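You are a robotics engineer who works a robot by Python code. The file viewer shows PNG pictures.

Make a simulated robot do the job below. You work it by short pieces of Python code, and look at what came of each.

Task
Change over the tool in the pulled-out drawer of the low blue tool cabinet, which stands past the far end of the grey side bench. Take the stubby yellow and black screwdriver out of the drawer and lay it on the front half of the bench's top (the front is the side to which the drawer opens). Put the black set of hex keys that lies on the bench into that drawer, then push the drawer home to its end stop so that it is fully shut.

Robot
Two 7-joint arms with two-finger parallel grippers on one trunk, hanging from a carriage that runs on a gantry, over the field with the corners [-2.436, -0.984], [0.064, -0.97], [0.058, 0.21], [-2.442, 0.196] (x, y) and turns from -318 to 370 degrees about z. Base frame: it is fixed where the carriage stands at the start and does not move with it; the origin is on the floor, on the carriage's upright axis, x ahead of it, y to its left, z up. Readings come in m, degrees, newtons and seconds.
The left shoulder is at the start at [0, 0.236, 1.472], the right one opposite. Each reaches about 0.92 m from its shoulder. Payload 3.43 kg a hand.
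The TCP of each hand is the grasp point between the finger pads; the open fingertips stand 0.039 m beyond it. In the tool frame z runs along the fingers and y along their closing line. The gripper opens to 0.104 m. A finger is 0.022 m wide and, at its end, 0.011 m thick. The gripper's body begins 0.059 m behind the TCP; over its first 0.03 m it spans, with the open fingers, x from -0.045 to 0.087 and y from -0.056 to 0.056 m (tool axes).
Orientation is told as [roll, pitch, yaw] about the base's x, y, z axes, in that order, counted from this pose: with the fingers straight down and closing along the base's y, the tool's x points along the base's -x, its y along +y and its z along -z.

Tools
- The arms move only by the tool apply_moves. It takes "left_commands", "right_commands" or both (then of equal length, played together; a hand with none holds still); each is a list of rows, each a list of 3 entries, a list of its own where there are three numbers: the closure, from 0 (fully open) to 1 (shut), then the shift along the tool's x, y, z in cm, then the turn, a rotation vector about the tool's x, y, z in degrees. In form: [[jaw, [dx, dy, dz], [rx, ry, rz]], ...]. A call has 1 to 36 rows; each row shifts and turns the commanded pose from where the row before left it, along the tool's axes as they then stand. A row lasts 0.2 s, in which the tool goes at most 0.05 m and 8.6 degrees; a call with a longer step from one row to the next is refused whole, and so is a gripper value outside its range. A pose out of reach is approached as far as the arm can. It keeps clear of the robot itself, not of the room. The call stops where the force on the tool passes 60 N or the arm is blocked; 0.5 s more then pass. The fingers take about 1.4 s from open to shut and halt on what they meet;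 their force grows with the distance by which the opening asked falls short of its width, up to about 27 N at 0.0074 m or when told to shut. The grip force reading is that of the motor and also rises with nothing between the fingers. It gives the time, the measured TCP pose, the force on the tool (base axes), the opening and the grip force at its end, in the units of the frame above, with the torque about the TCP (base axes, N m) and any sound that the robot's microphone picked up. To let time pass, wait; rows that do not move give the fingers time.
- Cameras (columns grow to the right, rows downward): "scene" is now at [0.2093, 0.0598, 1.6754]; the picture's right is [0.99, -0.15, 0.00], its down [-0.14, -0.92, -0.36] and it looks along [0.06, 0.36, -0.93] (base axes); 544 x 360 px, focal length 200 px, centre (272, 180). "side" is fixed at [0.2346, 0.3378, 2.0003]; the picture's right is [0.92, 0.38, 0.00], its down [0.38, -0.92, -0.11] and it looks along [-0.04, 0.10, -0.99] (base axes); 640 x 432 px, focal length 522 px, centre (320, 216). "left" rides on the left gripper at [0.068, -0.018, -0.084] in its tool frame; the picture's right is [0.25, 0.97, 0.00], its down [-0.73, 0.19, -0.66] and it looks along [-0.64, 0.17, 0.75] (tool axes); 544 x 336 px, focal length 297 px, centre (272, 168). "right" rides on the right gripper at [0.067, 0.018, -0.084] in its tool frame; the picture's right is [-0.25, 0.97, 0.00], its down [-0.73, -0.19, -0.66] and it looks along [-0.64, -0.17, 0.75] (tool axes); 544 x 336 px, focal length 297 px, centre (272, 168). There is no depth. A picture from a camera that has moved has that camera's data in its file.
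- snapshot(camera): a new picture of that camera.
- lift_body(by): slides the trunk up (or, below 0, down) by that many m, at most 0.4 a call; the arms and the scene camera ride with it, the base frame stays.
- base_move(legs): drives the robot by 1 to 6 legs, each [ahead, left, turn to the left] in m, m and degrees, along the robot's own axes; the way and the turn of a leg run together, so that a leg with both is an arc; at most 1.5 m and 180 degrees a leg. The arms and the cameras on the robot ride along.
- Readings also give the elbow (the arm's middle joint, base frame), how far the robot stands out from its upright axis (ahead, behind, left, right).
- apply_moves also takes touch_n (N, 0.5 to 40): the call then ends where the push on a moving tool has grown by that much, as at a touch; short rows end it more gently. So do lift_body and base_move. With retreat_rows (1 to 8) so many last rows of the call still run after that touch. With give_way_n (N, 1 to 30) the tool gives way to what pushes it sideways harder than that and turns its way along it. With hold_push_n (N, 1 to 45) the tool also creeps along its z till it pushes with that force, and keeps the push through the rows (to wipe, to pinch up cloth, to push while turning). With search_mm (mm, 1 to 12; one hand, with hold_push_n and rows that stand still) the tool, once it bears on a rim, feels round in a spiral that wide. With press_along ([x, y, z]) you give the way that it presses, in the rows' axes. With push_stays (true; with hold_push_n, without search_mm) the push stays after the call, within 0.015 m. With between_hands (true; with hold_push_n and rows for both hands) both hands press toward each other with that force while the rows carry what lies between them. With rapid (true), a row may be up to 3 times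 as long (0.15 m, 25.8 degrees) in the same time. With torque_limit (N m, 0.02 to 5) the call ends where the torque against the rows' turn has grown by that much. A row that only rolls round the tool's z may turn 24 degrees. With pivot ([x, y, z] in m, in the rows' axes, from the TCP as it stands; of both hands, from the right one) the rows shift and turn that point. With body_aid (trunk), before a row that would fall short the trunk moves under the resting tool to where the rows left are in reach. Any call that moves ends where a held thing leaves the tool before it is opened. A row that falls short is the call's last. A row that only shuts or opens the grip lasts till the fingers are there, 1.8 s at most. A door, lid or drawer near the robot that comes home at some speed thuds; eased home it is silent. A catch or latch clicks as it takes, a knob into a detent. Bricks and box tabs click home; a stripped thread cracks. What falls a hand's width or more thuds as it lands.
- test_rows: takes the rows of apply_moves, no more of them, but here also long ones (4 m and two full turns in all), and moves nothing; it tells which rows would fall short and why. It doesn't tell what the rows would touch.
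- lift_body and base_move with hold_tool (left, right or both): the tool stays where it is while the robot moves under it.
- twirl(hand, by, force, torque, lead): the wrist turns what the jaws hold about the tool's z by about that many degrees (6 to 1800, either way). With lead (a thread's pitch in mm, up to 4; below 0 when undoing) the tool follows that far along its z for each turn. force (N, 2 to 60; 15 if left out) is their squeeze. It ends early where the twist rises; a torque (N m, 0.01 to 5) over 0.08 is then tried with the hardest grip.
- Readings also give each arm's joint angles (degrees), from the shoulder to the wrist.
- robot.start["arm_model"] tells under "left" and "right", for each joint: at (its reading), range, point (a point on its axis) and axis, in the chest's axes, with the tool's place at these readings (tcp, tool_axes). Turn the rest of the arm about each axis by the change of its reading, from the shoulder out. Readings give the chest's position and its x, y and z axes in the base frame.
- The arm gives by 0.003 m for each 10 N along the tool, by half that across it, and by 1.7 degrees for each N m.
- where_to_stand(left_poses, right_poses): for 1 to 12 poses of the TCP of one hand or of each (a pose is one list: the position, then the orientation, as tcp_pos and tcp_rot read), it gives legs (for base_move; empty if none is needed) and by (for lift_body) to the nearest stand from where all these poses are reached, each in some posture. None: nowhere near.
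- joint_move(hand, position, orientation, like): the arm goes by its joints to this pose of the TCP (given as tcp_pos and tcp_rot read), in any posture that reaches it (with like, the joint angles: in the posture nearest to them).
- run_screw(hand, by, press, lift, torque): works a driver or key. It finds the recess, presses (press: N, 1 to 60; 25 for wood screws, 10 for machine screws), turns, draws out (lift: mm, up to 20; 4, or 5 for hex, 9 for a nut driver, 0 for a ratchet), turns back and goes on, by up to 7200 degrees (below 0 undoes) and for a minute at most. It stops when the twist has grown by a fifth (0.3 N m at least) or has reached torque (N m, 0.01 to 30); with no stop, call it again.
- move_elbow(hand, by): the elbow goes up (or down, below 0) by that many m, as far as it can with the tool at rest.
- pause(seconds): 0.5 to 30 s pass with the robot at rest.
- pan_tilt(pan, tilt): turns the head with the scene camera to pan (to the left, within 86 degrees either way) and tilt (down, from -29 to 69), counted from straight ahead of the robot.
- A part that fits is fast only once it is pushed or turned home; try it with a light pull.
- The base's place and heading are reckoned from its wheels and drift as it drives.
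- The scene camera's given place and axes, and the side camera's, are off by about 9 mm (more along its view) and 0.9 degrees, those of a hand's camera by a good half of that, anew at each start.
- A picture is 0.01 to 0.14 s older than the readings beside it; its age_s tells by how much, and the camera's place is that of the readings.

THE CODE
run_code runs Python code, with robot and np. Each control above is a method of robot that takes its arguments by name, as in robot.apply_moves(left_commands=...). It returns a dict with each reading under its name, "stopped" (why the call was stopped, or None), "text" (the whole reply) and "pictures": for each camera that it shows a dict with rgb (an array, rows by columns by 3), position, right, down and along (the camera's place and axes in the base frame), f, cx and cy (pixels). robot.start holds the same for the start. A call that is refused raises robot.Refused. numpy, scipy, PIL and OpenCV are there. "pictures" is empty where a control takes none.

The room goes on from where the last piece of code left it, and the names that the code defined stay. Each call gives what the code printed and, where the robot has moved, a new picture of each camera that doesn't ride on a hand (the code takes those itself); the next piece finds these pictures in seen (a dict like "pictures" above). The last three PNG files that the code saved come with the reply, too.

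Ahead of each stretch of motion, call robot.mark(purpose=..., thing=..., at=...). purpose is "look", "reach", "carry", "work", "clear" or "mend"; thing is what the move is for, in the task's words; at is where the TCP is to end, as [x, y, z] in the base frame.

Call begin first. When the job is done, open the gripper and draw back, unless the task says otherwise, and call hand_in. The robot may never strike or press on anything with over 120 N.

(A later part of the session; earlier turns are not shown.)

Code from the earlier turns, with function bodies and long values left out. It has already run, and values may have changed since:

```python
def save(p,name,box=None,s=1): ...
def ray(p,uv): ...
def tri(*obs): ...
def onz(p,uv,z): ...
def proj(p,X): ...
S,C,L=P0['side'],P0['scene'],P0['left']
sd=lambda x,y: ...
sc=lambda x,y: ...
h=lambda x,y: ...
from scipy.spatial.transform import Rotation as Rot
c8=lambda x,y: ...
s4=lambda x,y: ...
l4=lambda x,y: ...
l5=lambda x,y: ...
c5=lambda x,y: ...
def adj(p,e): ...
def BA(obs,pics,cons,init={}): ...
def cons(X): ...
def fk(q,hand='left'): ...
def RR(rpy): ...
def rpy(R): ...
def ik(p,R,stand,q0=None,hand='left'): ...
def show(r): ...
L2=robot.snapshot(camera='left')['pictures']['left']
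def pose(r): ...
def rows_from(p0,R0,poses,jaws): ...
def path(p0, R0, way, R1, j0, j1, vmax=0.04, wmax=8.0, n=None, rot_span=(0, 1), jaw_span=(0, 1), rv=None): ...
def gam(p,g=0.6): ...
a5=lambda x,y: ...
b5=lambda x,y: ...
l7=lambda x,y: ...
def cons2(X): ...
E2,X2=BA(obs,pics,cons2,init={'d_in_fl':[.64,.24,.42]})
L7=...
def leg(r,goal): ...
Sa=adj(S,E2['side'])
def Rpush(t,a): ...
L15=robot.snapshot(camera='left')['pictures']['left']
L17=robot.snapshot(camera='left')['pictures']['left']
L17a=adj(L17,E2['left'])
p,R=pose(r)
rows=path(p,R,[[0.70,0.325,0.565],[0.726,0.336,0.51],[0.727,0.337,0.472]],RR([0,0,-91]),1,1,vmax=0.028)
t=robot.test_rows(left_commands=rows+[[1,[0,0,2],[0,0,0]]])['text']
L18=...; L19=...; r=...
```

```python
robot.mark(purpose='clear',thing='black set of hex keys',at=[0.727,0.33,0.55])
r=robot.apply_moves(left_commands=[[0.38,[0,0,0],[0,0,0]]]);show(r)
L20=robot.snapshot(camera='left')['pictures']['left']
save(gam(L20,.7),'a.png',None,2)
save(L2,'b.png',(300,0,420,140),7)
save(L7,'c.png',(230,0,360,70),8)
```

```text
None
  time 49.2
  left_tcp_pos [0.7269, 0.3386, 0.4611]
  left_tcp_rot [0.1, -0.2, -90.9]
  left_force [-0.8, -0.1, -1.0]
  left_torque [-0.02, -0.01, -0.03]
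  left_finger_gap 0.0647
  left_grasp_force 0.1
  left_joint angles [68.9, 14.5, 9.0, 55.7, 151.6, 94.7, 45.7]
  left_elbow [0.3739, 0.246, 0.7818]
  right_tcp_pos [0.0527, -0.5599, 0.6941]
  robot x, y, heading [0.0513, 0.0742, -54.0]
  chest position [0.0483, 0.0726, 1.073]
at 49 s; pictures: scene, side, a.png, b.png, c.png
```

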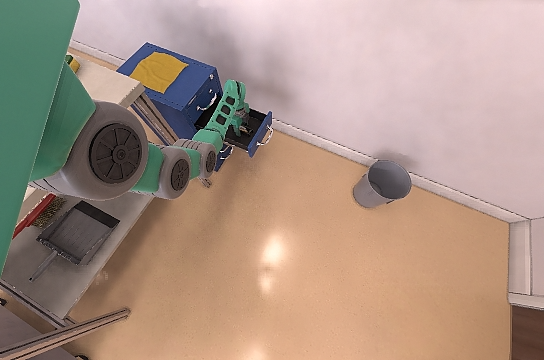

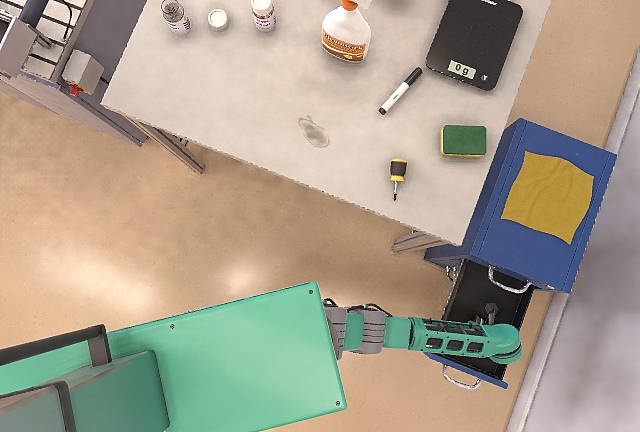

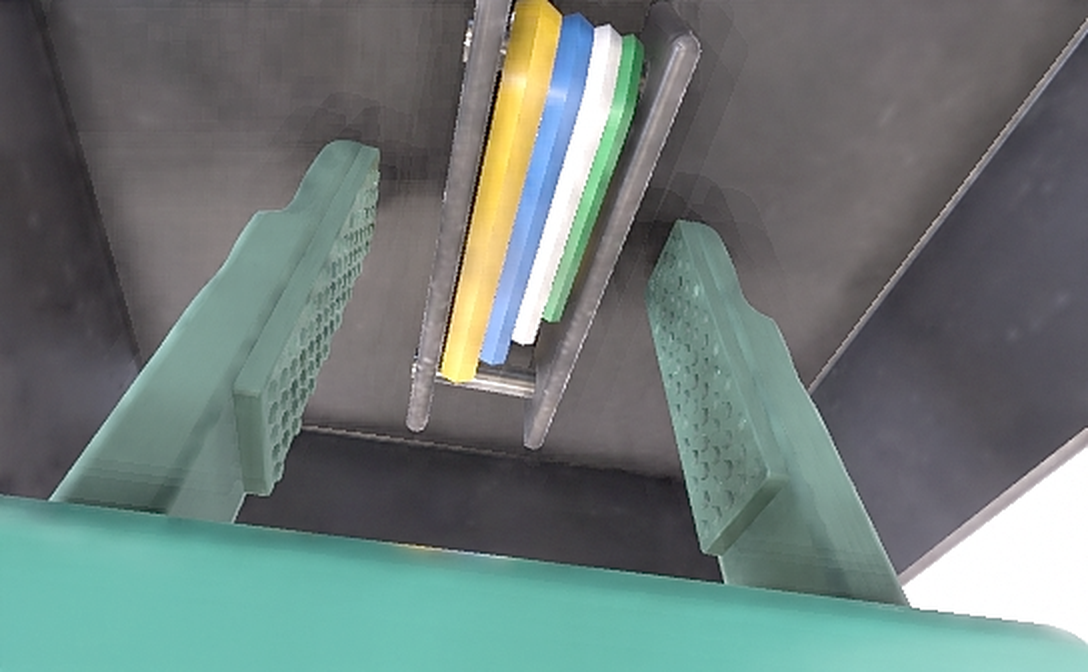

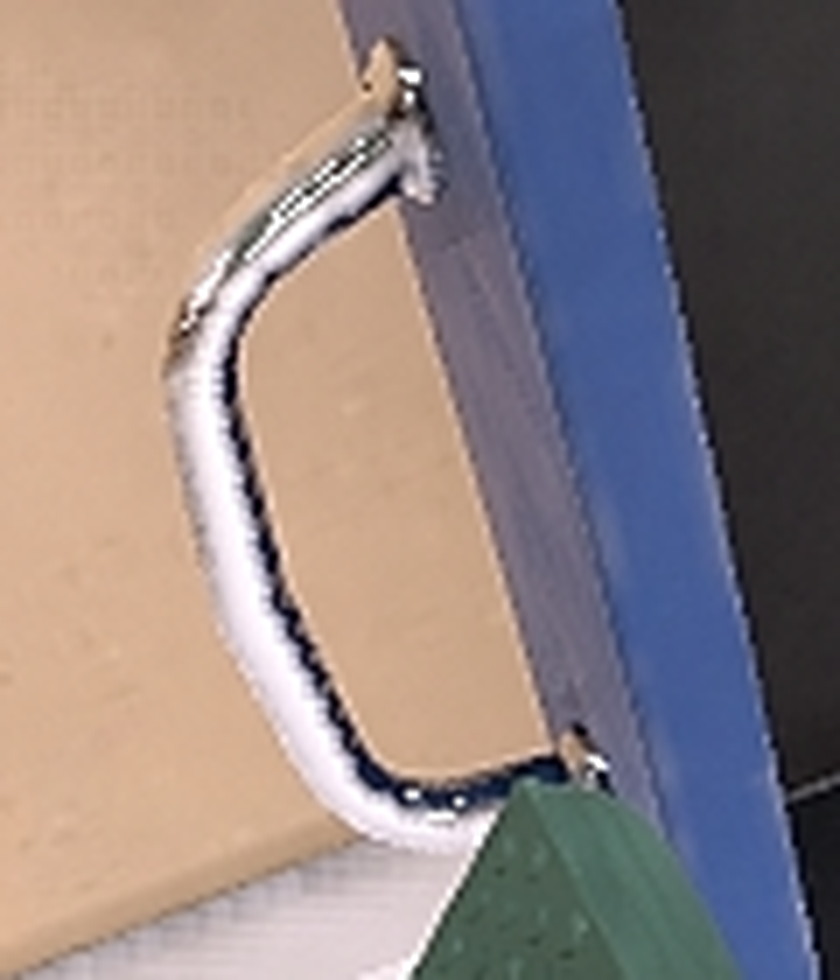

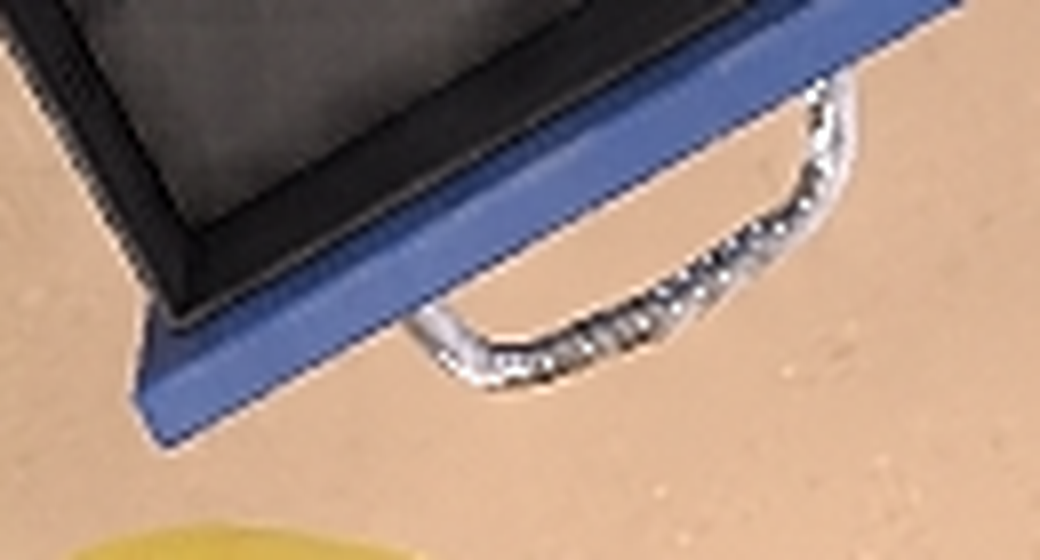

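```python
L2a,L7a=adj(L2,E2['left']),adj(L7,E2['left'])
m2=lambda x,y:(300+x/7,y/7); m7=lambda x,y:(230+x/8,y/8)
for z in (.445,.455,.465):
    print(z,'L2',onz(L2a,m2(255,595),z),'L7',onz(L7a,m7(660,308),z),'S',onz(Sa,sd(355,932),z),'posts',onz(L2a,m2(405,125),z),onz(L2a,m2(585,785),z))
print(tri((L2a,m2(255,595)),(L7a,m7(660,308)),(Sa,sd(355,932))))
p,R=pose(r)
Rp=Rpush(60,25)
tip0=np.array([0.727,0.135,0.462]);pp=tip0-0.039*Rp[:,2]
rows=path(p,R,[p+[0,-0.005,0.06],[0.722,0.27,0.575],[0.712,0.16,0.565],[0.708,0.10,0.515],pp],Rp,0.38,1,vmax=0.036,rot_span=(0.15,0.9),jaw_span=(0.2,0.7))
def trace(p,R,rows):
    out=[]
    for j,d,w in rows:
        p=p+R@np.array(d)/100;R=R@Rot.from_rotvec(np.radians(w)).as_matrix();out.append((p,R,j))
    return out
for q,Q,j in trace(p,R,rows):print(q.round(3),'tip',(q+.039*Q[:,2]).round(3),'body low',(q+Q@[-.045,0,-.059]).round(3),round(j,2))
push=rows_from(pp,Rp,[(pp+[0,0.04*i,0],Rp) for i in range(1,10)],[1]*9)
print(len(rows),robot.test_rows(left_commands=rows+push)['text'])
```

```text
0.445 L2 [0.7283 0.1843 0.445 ] L7 [0.7265 0.184  0.445 ] S [0.7323 0.1796 0.445 ] posts [0.6724 0.2227 0.445 ] [0.7843 0.2236 0.445 ]
0.455 L2 [0.7231 0.1842 0.455 ] L7 [0.7268 0.1873 0.455 ] S [0.7291 0.1806 0.455 ] posts [0.669  0.2213 0.455 ] [0.7772 0.2222 0.455 ]
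0.465 L2 [0.7178 0.1841 0.465 ] L7 [0.727  0.1907 0.465 ] S [0.7259 0.1816 0.465 ] posts [0.6656 0.22   0.465 ] [0.7701 0.2208 0.465 ]
(array([0.7282, 0.1831, 0.4482]), array([0.0018, 0.0025, 0.0043]))
[0.727 0.338 0.477] tip [0.727 0.338 0.438] body low [0.726 0.293 0.536] 0.38
[0.727 0.336 0.506] tip [0.727 0.336 0.467] body low [0.726 0.291 0.565] 0.38
[0.727 0.329 0.533] tip [0.727 0.332 0.494] body low [0.724 0.28  0.588] 0.38
[0.725 0.306 0.559] tip [0.727 0.313 0.52 ] body low [0.718 0.251 0.608] 0.49
[0.723 0.276 0.574] tip [0.726 0.288 0.537] body low [0.712 0.217 0.617] 0.59
[0.72  0.248 0.574] tip [0.725 0.263 0.539] body low [0.706 0.184 0.61 ] 0.7
[0.717 0.215 0.572] tip [0.724 0.234 0.539] body low [0.699 0.148 0.599] 0.8
[0.714 0.183 0.569] tip [0.722 0.205 0.538] body low [0.693 0.114 0.587] 0.91
[0.712 0.154 0.563] tip [0.722 0.179 0.536] body low [0.687 0.084 0.573] 1.0
[0.709 0.122 0.547] tip [0.721 0.151 0.523] body low [0.682 0.053 0.548] 1.0
[0.708 0.101 0.522] tip [0.722 0.132 0.502] body low [0.677 0.034 0.514] 1.0
[0.71  0.101 0.497] tip [0.724 0.131 0.477] body low [0.679 0.034 0.487] 1.0
[0.713 0.104 0.482] tip [0.727 0.135 0.462] body low [0.682 0.038 0.472] 1.0
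13 every row is in reach
at 49 s; pictures: scene, side
```

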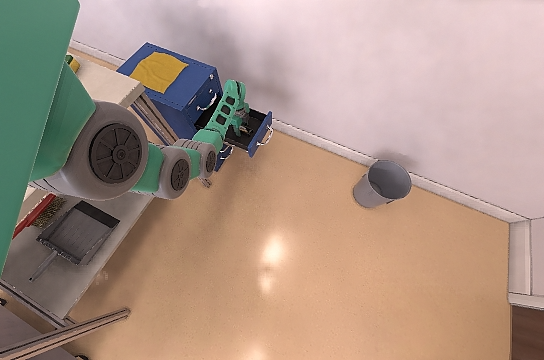

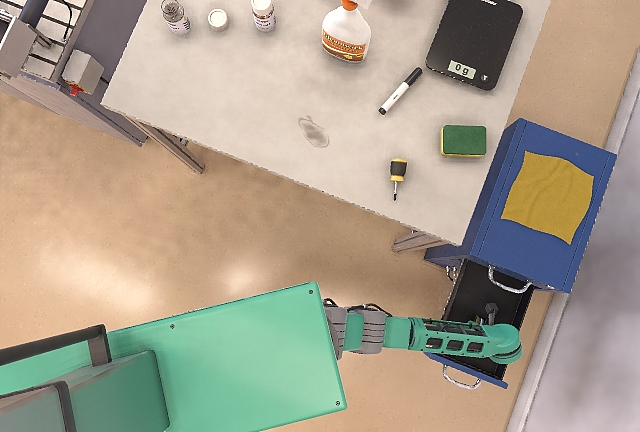

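```python
tip0=np.array([0.728,0.145,0.455]);pp=tip0-0.039*Rp[:,2]
robot.mark(purpose='reach',thing='drawer handle',at=[float(v) for v in pp.round(3)])
rows=path(p,R,[p+[0,-0.005,0.06],[0.722,0.27,0.578],[0.712,0.16,0.568],[0.710,0.105,0.515],pp],Rp,0.38,1,vmax=0.033,rot_span=(0.15,0.9),jaw_span=(0.2,0.7))
r=robot.apply_moves(left_commands=rows);show(r)
L21=robot.snapshot(camera='left')['pictures']['left']
save(gam(L21,.8),'a.png',None,2)
L21a=adj(L21,E2['left']);p,R=pose(r)
print('tip',p+.039*R[:,2],proj(L21a,[.726,.183,.451])*2)
```

```text
None
  time 53.4
  left_tcp_pos [0.7137, 0.1142, 0.4728]
  left_tcp_rot [-0.6, 60.0, -115.9]
  left_force [-0.7, 0.3, 0.9]
  left_torque [-0.04, 0.02, -0.01]
  left_finger_gap 0.0
  left_grasp_force 27.0
  left_joint angles [20.3, 22.8, 0.7, 38.4, 89.6, 100.1, 87.4]
  left_elbow [0.3776, 0.1218, 0.79]
  right_tcp_pos [0.0527, -0.5599, 0.6941]
  robot x, y, heading [0.0513, 0.0742, -54.0]
  chest position [0.0484, 0.0726, 1.073]
tip [0.72808479 0.14475928 0.45330107] [466.12403956  98.32138848]
at 53 s; pictures: scene, side, a.png
```

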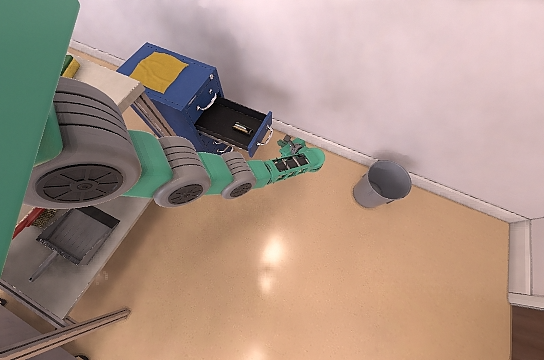

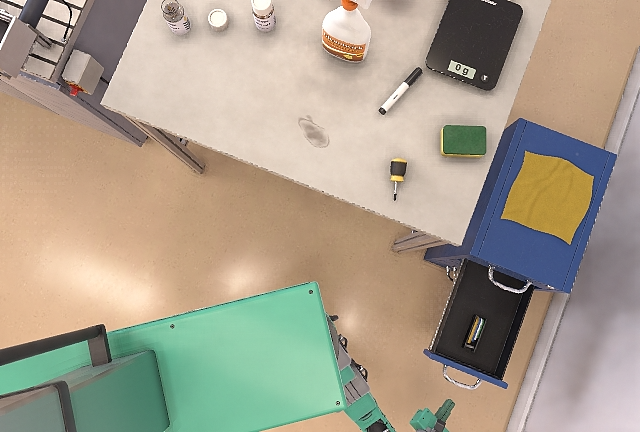

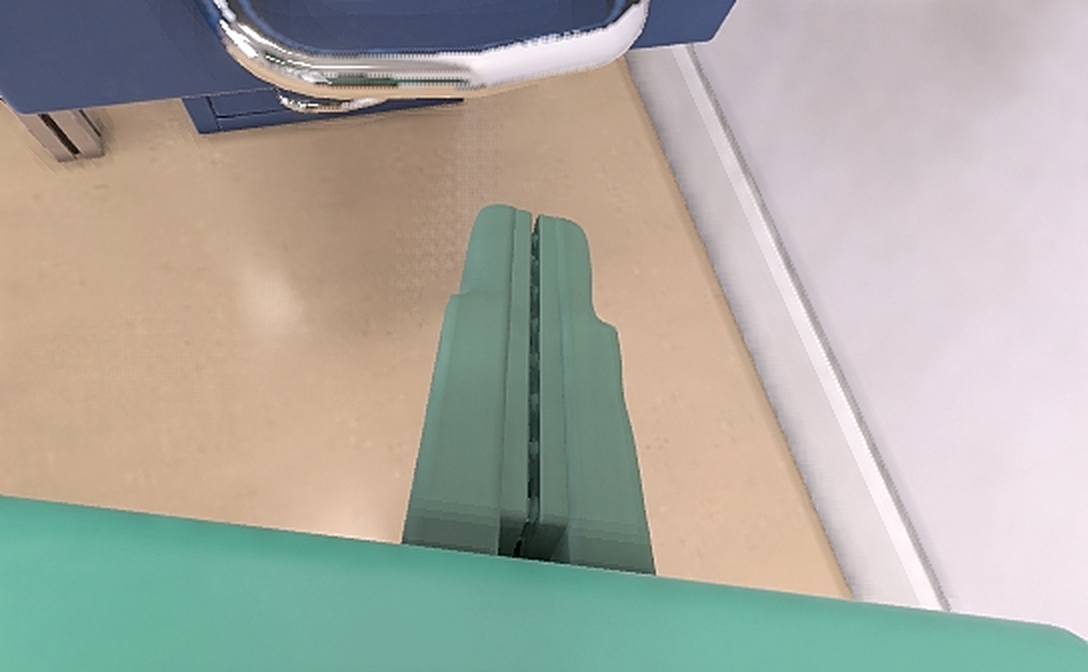

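```python
for z in (.405,.409,.413):
    a,b=onz(L21a,h(22,113),z),onz(L21a,h(713,40),z);print(z,a,b,np.linalg.norm(a-b))
for z in (.447,.453,.459):print(z,onz(L21a,h(466,74),z))
print('cab foot',onz(L21a,h(201,133),0.0),X2['cab_foot'])
L19a=adj(L19,E2['left'])
print('in corner now',tri((L19a,h(150,404)),(adj(L18,E2['left']),h(166,385))),onz(L19a,h(150,404),.413),X2['d_in_fl'])
save(seen['scene'],'a.png',(170,70,330,190),7)
save(seen['side'],'b.png',(400,230,580,432),5)
```

```text
0.405 [0.6127 0.2303 0.405 ] [0.8484 0.2337 0.405 ] 0.23572452142278286
0.409 [0.6144 0.2269 0.409 ] [0.8446 0.2302 0.409 ] 0.23022365212983664
0.413 [0.6161 0.2235 0.413 ] [0.8408 0.2267 0.413 ] 0.224722784781606
0.447 [0.7293 0.1936 0.447 ]
0.453 [0.7273 0.1886 0.453 ]
0.459 [0.7253 0.1835 0.459 ]
cab foot [0.5882 0.5287 0.    ] [0.58478551 0.52151465 0.00062168]
in corner now (array([0.6116, 0.2155, 0.3942]), array([0.0004, 0.0004])) [0.624  0.2398 0.413 ] [0.62576485 0.24154997 0.41285067]
at 53 s; pictures: a.png, b.png
```

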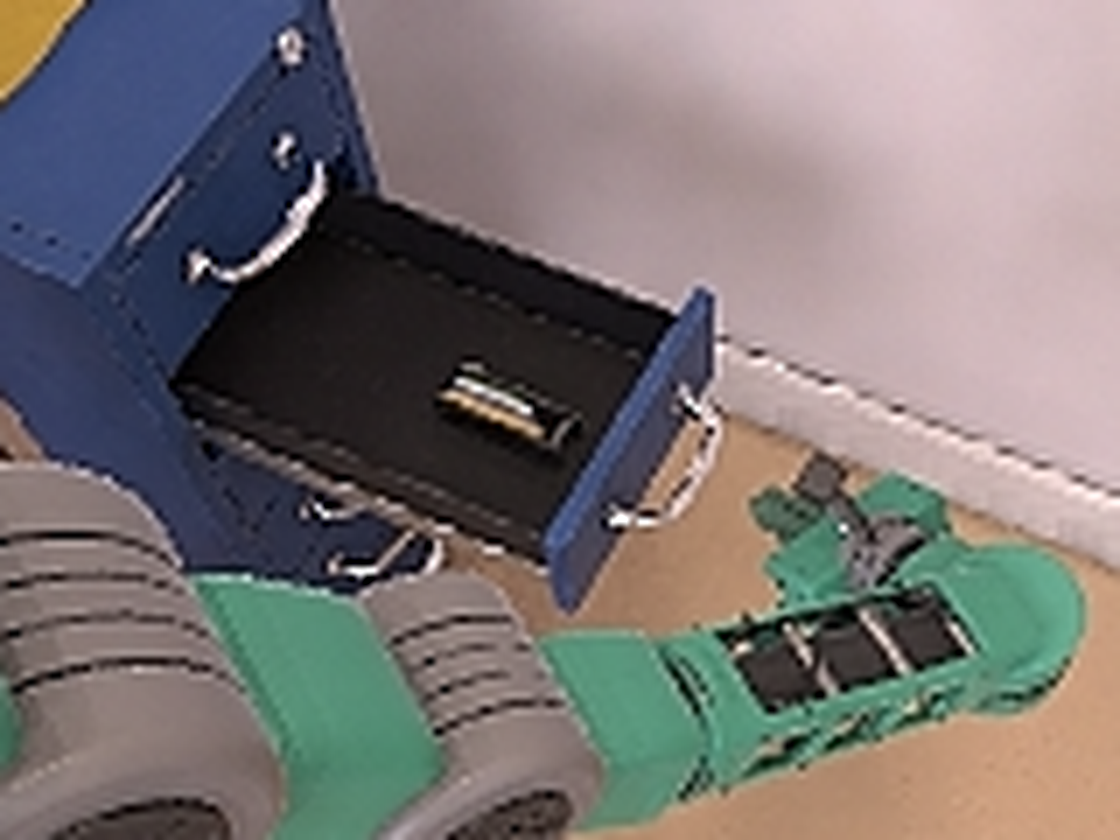

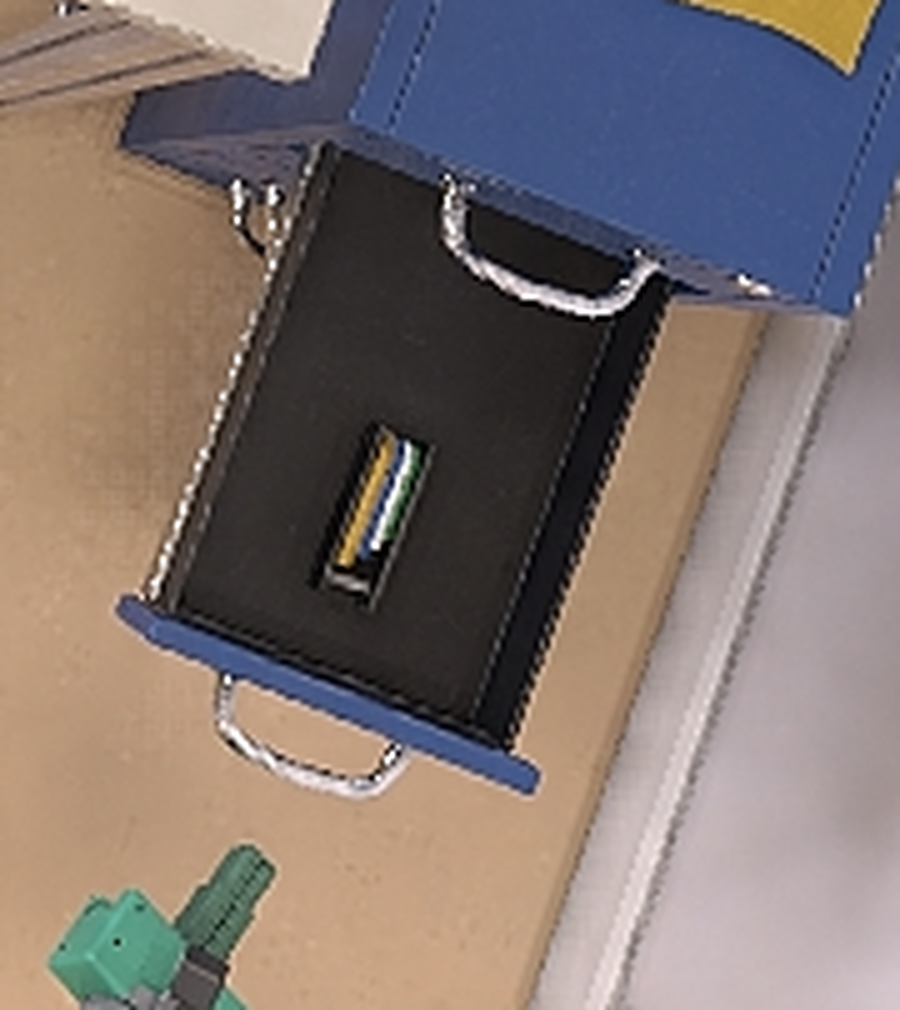

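```python
dv=np.array([-0.016,1,0]);dv/=np.linalg.norm(dv)
robot.mark(purpose='work',thing='drawer of the blue tool cabinet',at=[0.709,0.448,0.474])
steps=[.008,.010,.008,.007,.008,.011,.014]+[.017]*12+[.014,.011,.008,.005]
s=np.cumsum(steps);print(s[-1])
poses=[(p+dv*x+np.array([0,0,0.0015])*min(1,x/0.02),R) for x in s]
rows=rows_from(p,R,poses,[1]*len(poses))
r=robot.apply_moves(left_commands=rows);show(r)
L22=robot.snapshot(camera='left')['pictures']['left']
save(gam(L22,.8),'a.png',None,2)
p,R=pose(r);print('tip',p+.039*R[:,2])
```

```text
0.30800000000000016
None
  time 58.3
  left_tcp_pos [0.7089, 0.4191, 0.4774]
  left_tcp_rot [-0.1, 60.1, -115.4]
  left_force [0.8, -3.2, 1.7]
  left_torque [0.0, -0.03, -0.01]
  left_finger_gap 0.0
  left_grasp_force 26.6
  left_joint angles [60.2, -0.9, 7.5, 62.3, 95.5, 62.1, 78.1]
  left_elbow [0.296, 0.2186, 0.7542]
  right_tcp_pos [0.0526, -0.5597, 0.6944]
  robot x, y, heading [0.0513, 0.0742, -54.0]
  chest position [0.0502, 0.0719, 1.0718]
tip [0.72334035 0.44966999 0.45795901]
at 58 s; pictures: scene, side, a.png
```

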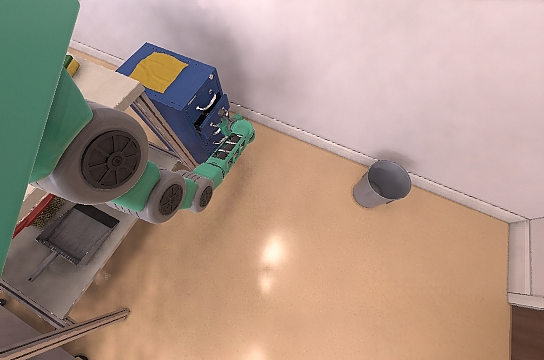

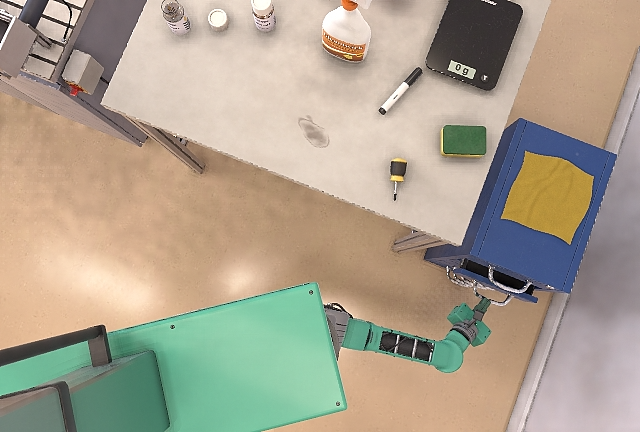

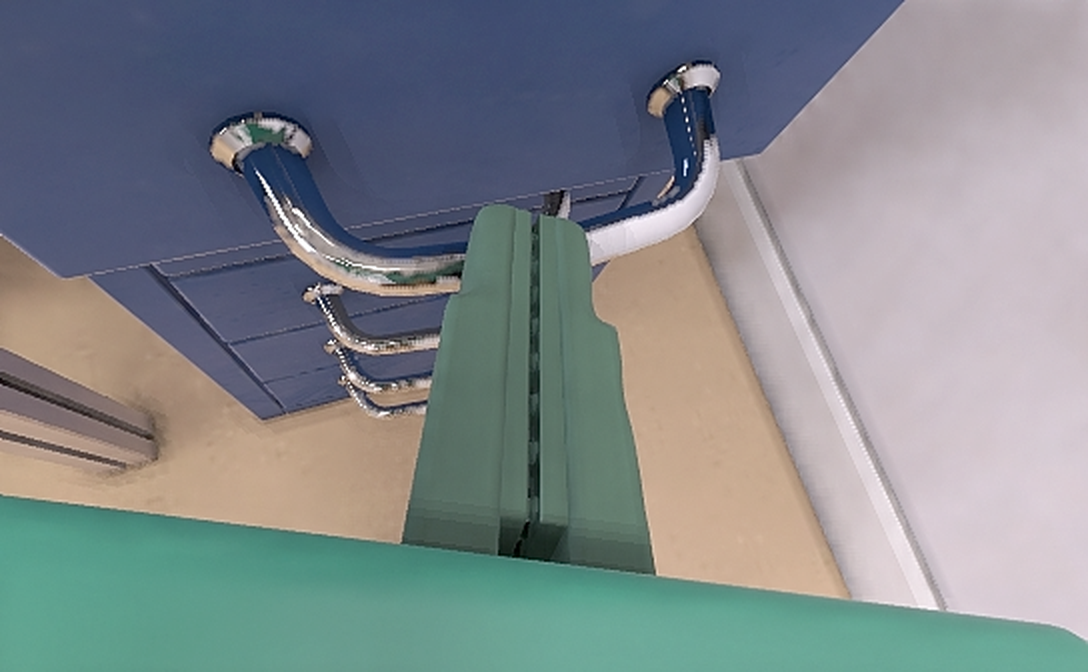

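```python
s=np.cumsum([.005]*4+[.003]*9)
poses=[(p+dv*x+np.array([0,0,-0.003])*min(1,x/0.02),R) for x in s]
r=robot.apply_moves(left_commands=rows_from(p,R,poses,[1]*len(poses)),touch_n=15);print(r['text'])
L23=robot.snapshot(camera='left')['pictures']['left']
save(gam(L23,.8),'a.png',None,2)
p,R=pose(r);print('tip',p+.039*R[:,2])
```

```text
time: 61.3
left_tcp_pos: [0.7074, 0.4623, 0.4736]
left_tcp_rot: [-0.6, 59.8, -115.7]
left_force: [-1.7, -9.6, 5.2]
left_torque: [-0.01, 0.02, 0.11]
left_finger_gap: 0.0
left_grasp_force: 26.5
left_joint angles: [66.7, 0.9, 6.9, 60.3, 96.7, 55.4, 77.9]
left_elbow: [0.3031, 0.2234, 0.7579]
right_tcp_pos: [0.0533, -0.5614, 0.6959]
right_tcp_rot: [0.0, -0.1, -54.2]
right_force: [0.0, 0.9, 0.0]
right_torque: [0.0, 0.03, 0.02]
right_finger_gap: 0.1039
right_grasp_force: 0.1
right_joint angles: [14.4, 17.8, 14.6, 79.6, 121.1, 146.4, 106.8]
right_elbow: [-0.0798, -0.2218, 0.8044]
left joints allow a turn about the tool's z of: [260.0, -90.0]
trunk travel left (down, up): [-0.086, 0.554]
robot x, y, heading: [0.0512, 0.0741, -54.1]
stands out: [0.574, 0.094, 0.787, 0.435]
chest position: [0.0496, 0.0701, 1.0731]
chest axes: [[0.5854, -0.8107, 0.0013], [0.8107, 0.5854, -0.001], [0.0001, 0.0016, 1.0]]
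head pan, tilt: [81.2, 68.8]
heard: click
tip [0.72164842 0.49284779 0.4539833 ]
at 61 s; pictures: scene, side, a.png
```

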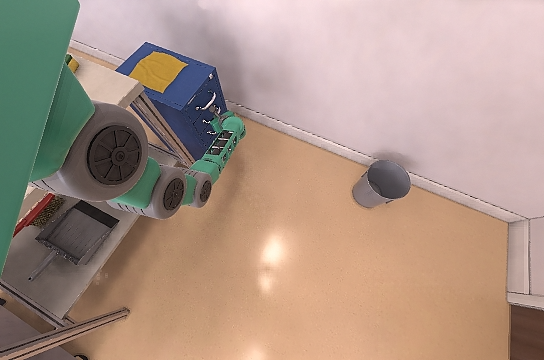

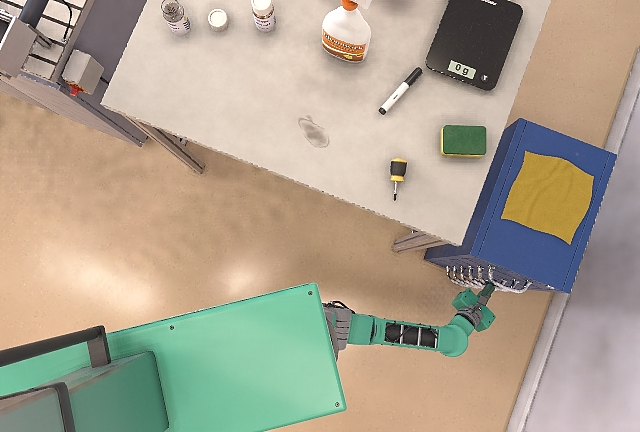

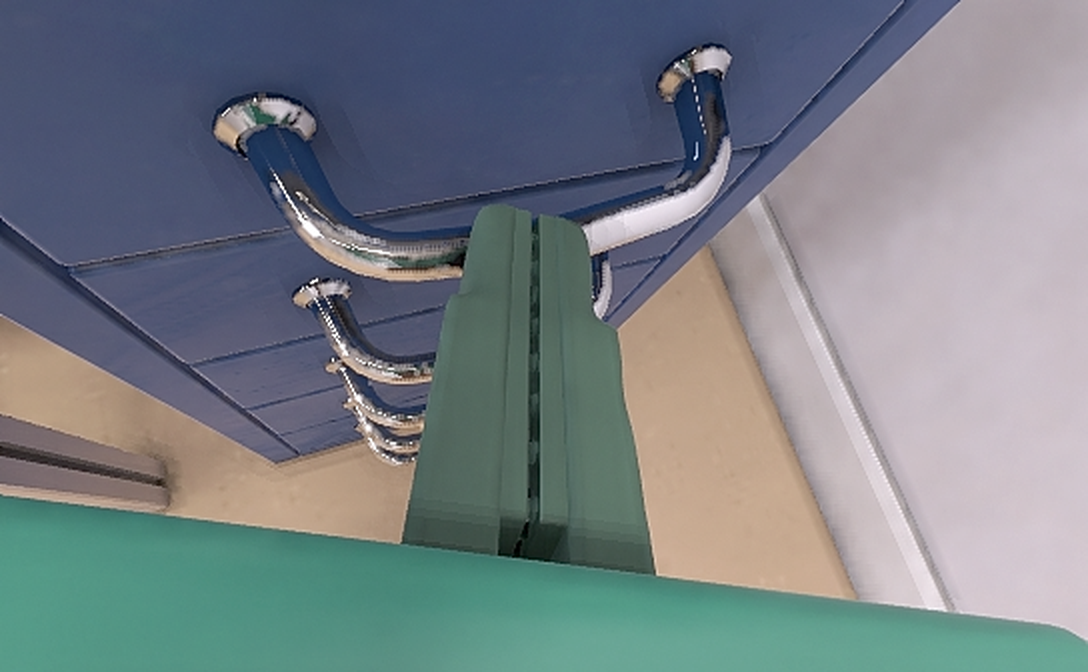

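```python
s=np.cumsum([.002]*3)
poses=[(p+dv*x,R) for x in s]
r=robot.apply_moves(left_commands=rows_from(p,R,poses,[1]*len(poses)),touch_n=10);show(r)
L24=robot.snapshot(camera='left')['pictures']['left']
save(gam(L24,.7),'a.png',(0,80,200,250),6)
save(gam(L24,.7),'b.png',(280,0,500,170),5)
p,R=pose(r);print('tip',p+.039*R[:,2])
```

```text
None
  time 62.2
  left_tcp_pos [0.7074, 0.4624, 0.4736]
  left_tcp_rot [-0.3, 59.7, -115.6]
  left_force [-2.3, -17.4, 7.8]
  left_torque [-0.09, 0.07, 0.11]
  left_finger_gap 0.0
  left_grasp_force 26.7
  left_joint angles [67.1, 0.8, 7.1, 60.5, 97.1, 54.9, 77.5]
  left_elbow [0.3012, 0.2242, 0.7563]
  right_tcp_pos [0.0533, -0.5643, 0.696]
  robot x, y, heading [0.0513, 0.0741, -54.1]
  chest position [0.0498, 0.0693, 1.0732]
tip [0.72176502 0.49285471 0.45392369]
at 62 s; pictures: scene, side, a.png, b.png
```

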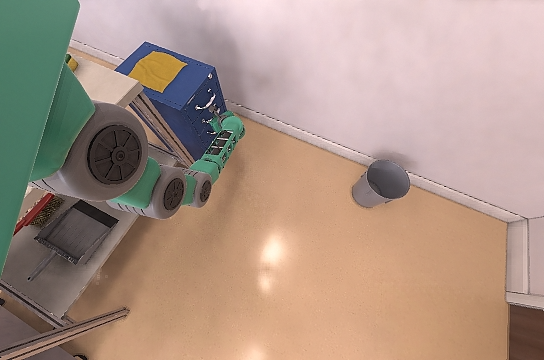

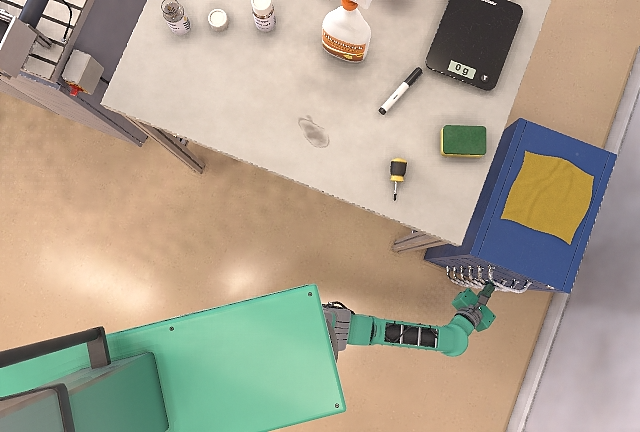

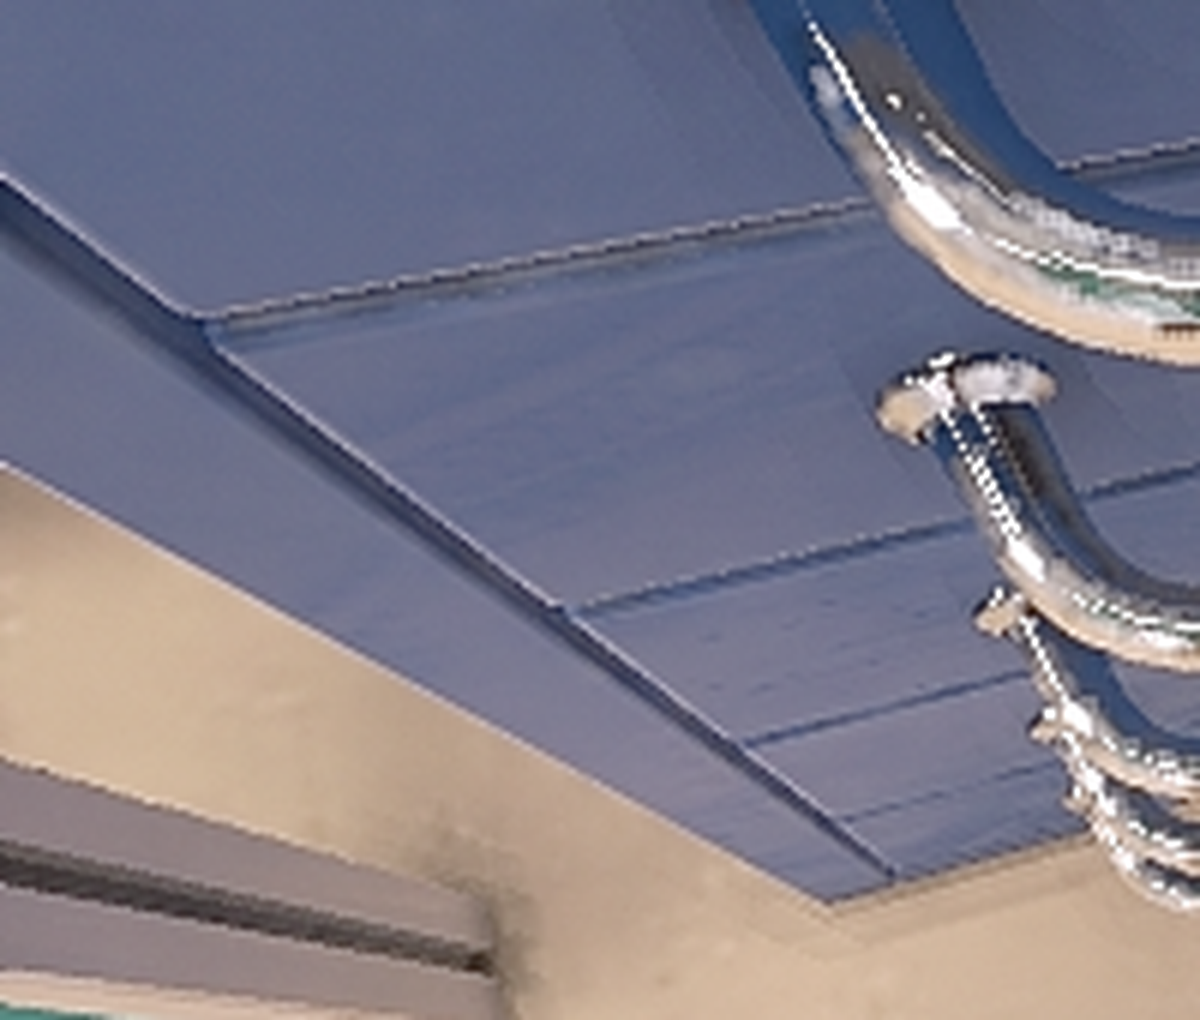

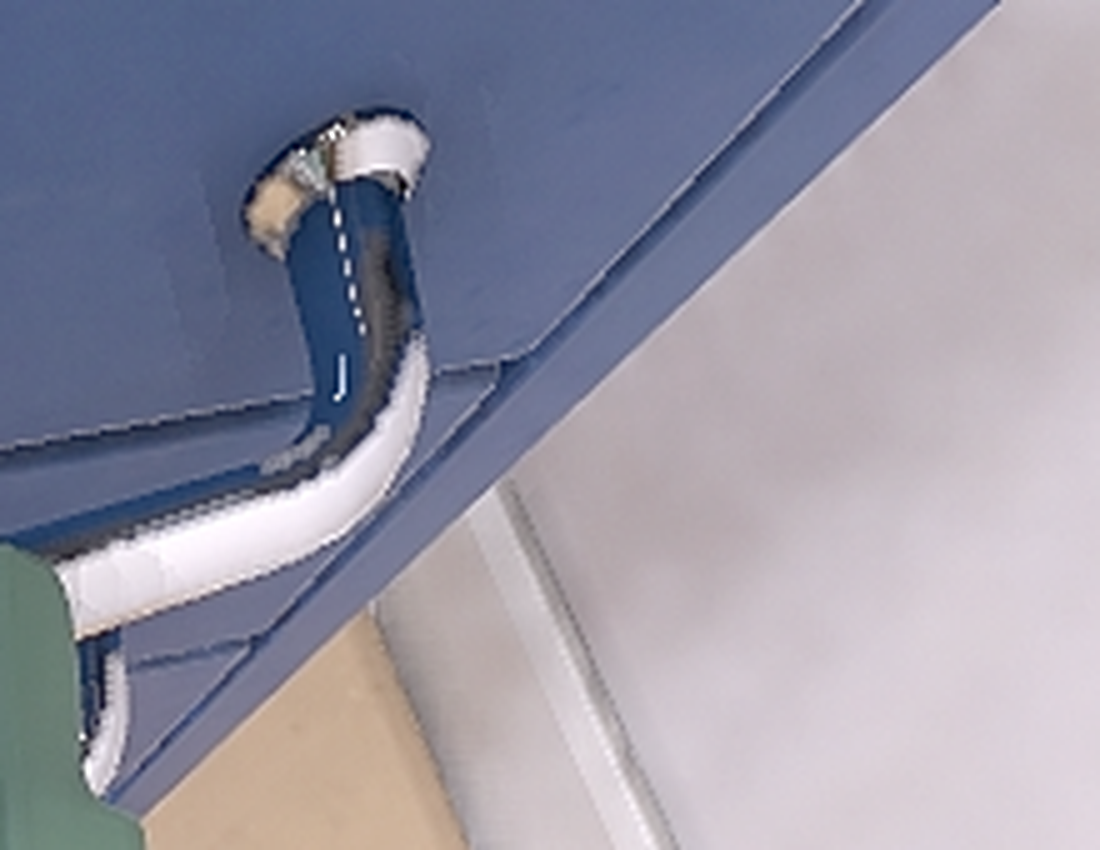

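```python
goal=p+np.array([-0.05,-0.17,0.09])
robot.mark(purpose='clear',thing='drawer of the blue tool cabinet',at=[float(v) for v in goal.round(3)])
rows=path(p,R,[p+[-0.004,-0.045,0.008],goal],R,1,0,vmax=0.026,jaw_span=(0.15,0.7))
r=robot.apply_moves(left_commands=rows);show(r)
L25=robot.snapshot(camera='left')['pictures']['left']
save(gam(L25,.8),'a.png',None,2)
S9=robot.snapshot(camera='side')['pictures']['side'];C9=robot.snapshot(camera='scene')['pictures']['scene']
save(S9,'b.png',(340,90,640,340),4)
save(gam(C9,.8),'c.png',(110,30,270,190),6)
print('screwdriver',onz(Sa,(398.5,170),.85),onz(Sa,(395,199),.843))
d=np.abs(S9['rgb'].astype(int)-S['rgb'].astype(int)).max(2)
print('changed px, back of bench',(d[:125,130:540]>60).sum(),'cabinet top',(d[125:250,500:600]>60).sum())
```

```text
None
  time 64.7
  left_tcp_pos [0.656, 0.3017, 0.5621]
  left_tcp_rot [0.3, 60.1, -114.8]
  left_force [-0.2, 0.7, 1.0]
  left_torque [0.03, 0.0, 0.0]
  left_finger_gap 0.1038
  left_grasp_force 0.0
  left_joint angles [41.1, -19.5, 17.1, 84.5, 92.4, 90.0, 64.5]
  left_elbow [0.2148, 0.2157, 0.7576]
  right_tcp_pos [0.0533, -0.5587, 0.6949]
  robot x, y, heading [0.0513, 0.0742, -54.0]
  chest position [0.0501, 0.0735, 1.0724]
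screwdriver [0.3109 0.6047 0.85  ] [0.3284 0.5424 0.843 ]
changed px, back of bench 2 cabinet top 0
at 65 s; pictures: scene, side, a.png, b.png, c.png
```

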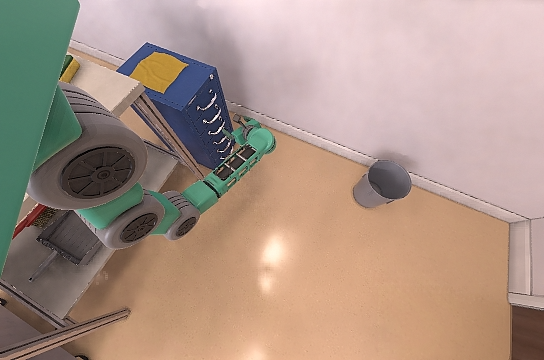

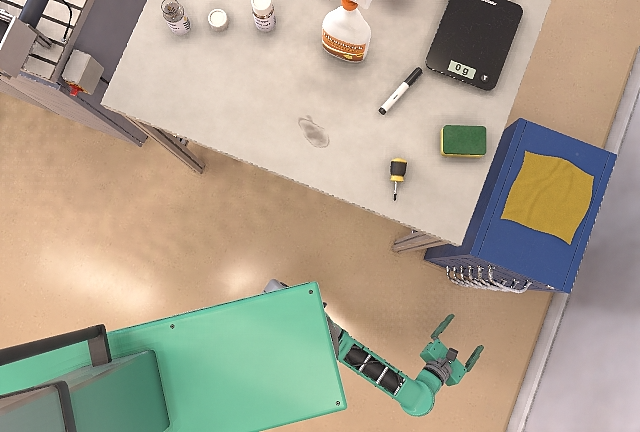

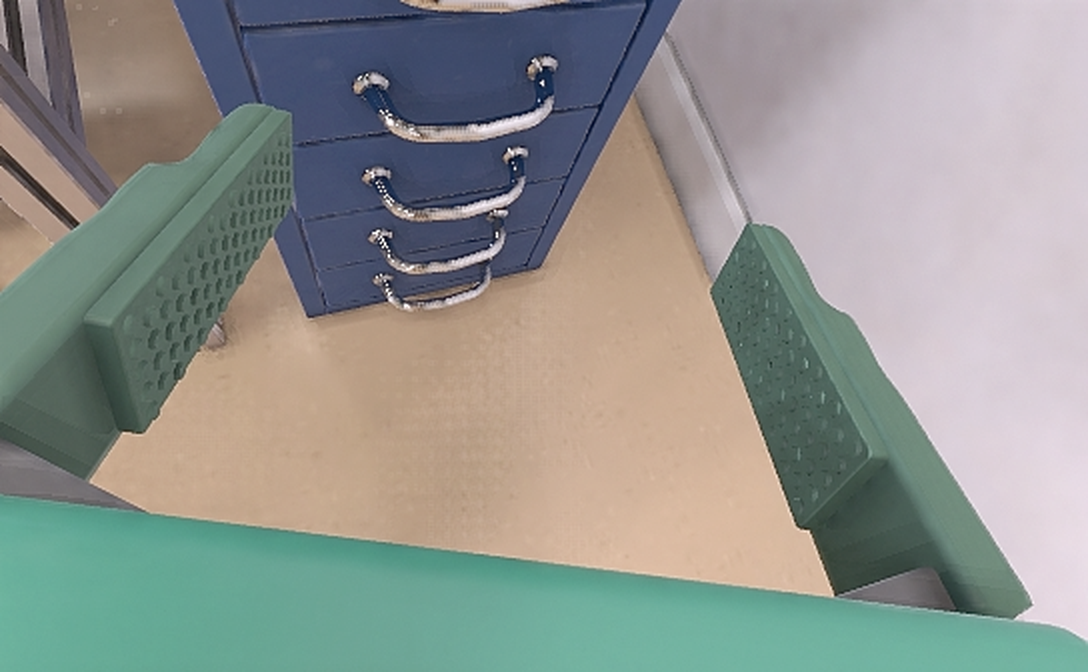

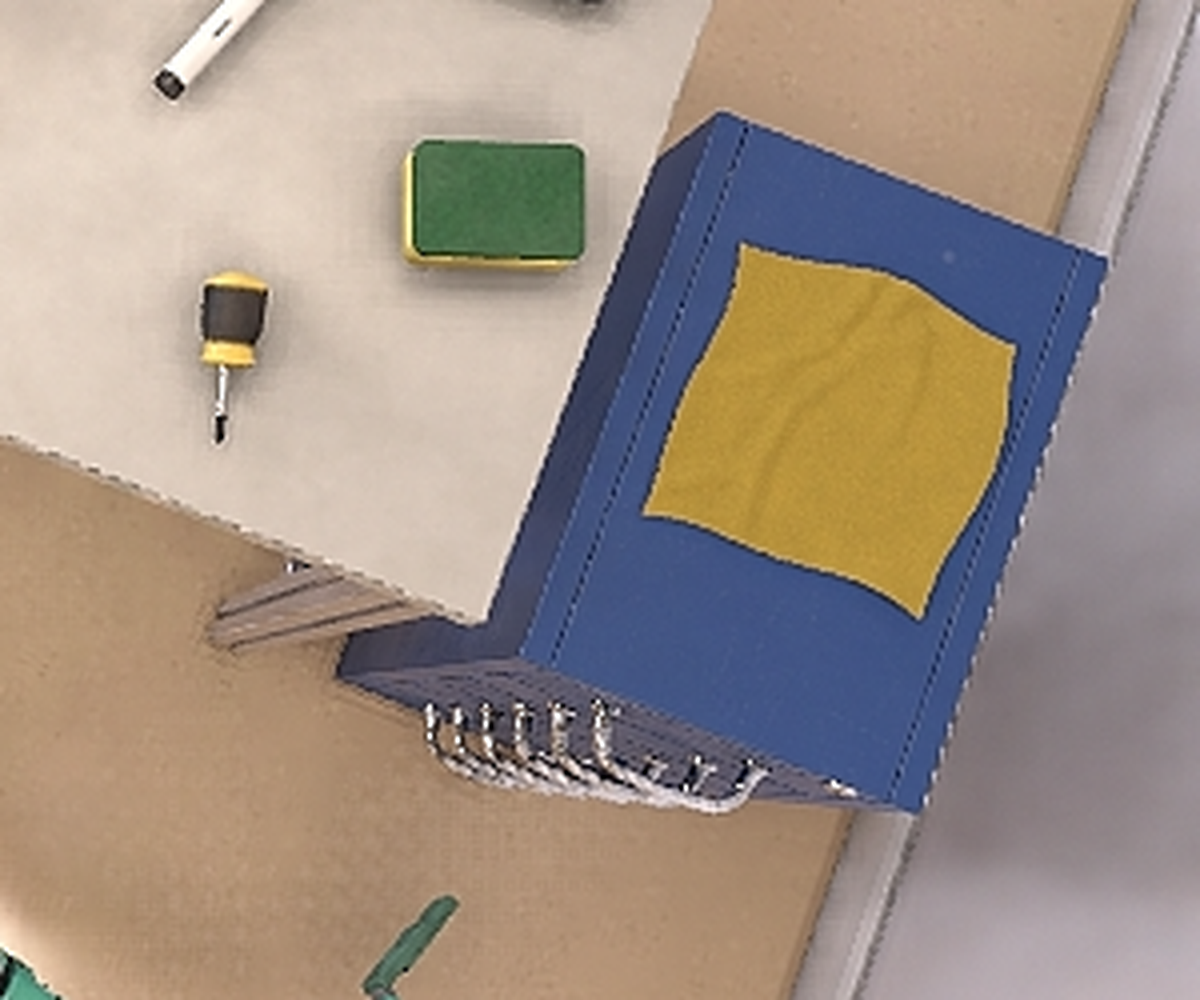

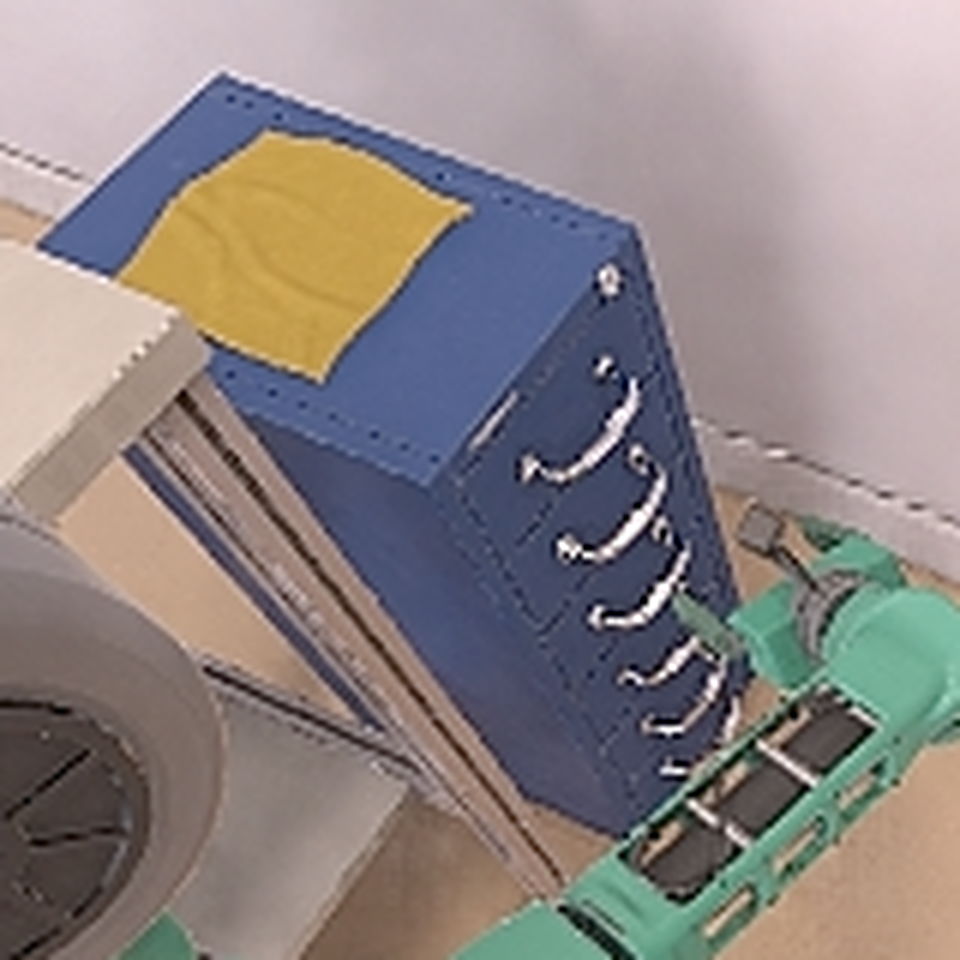

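Request:
hand_in()

```text
Handed in.
```

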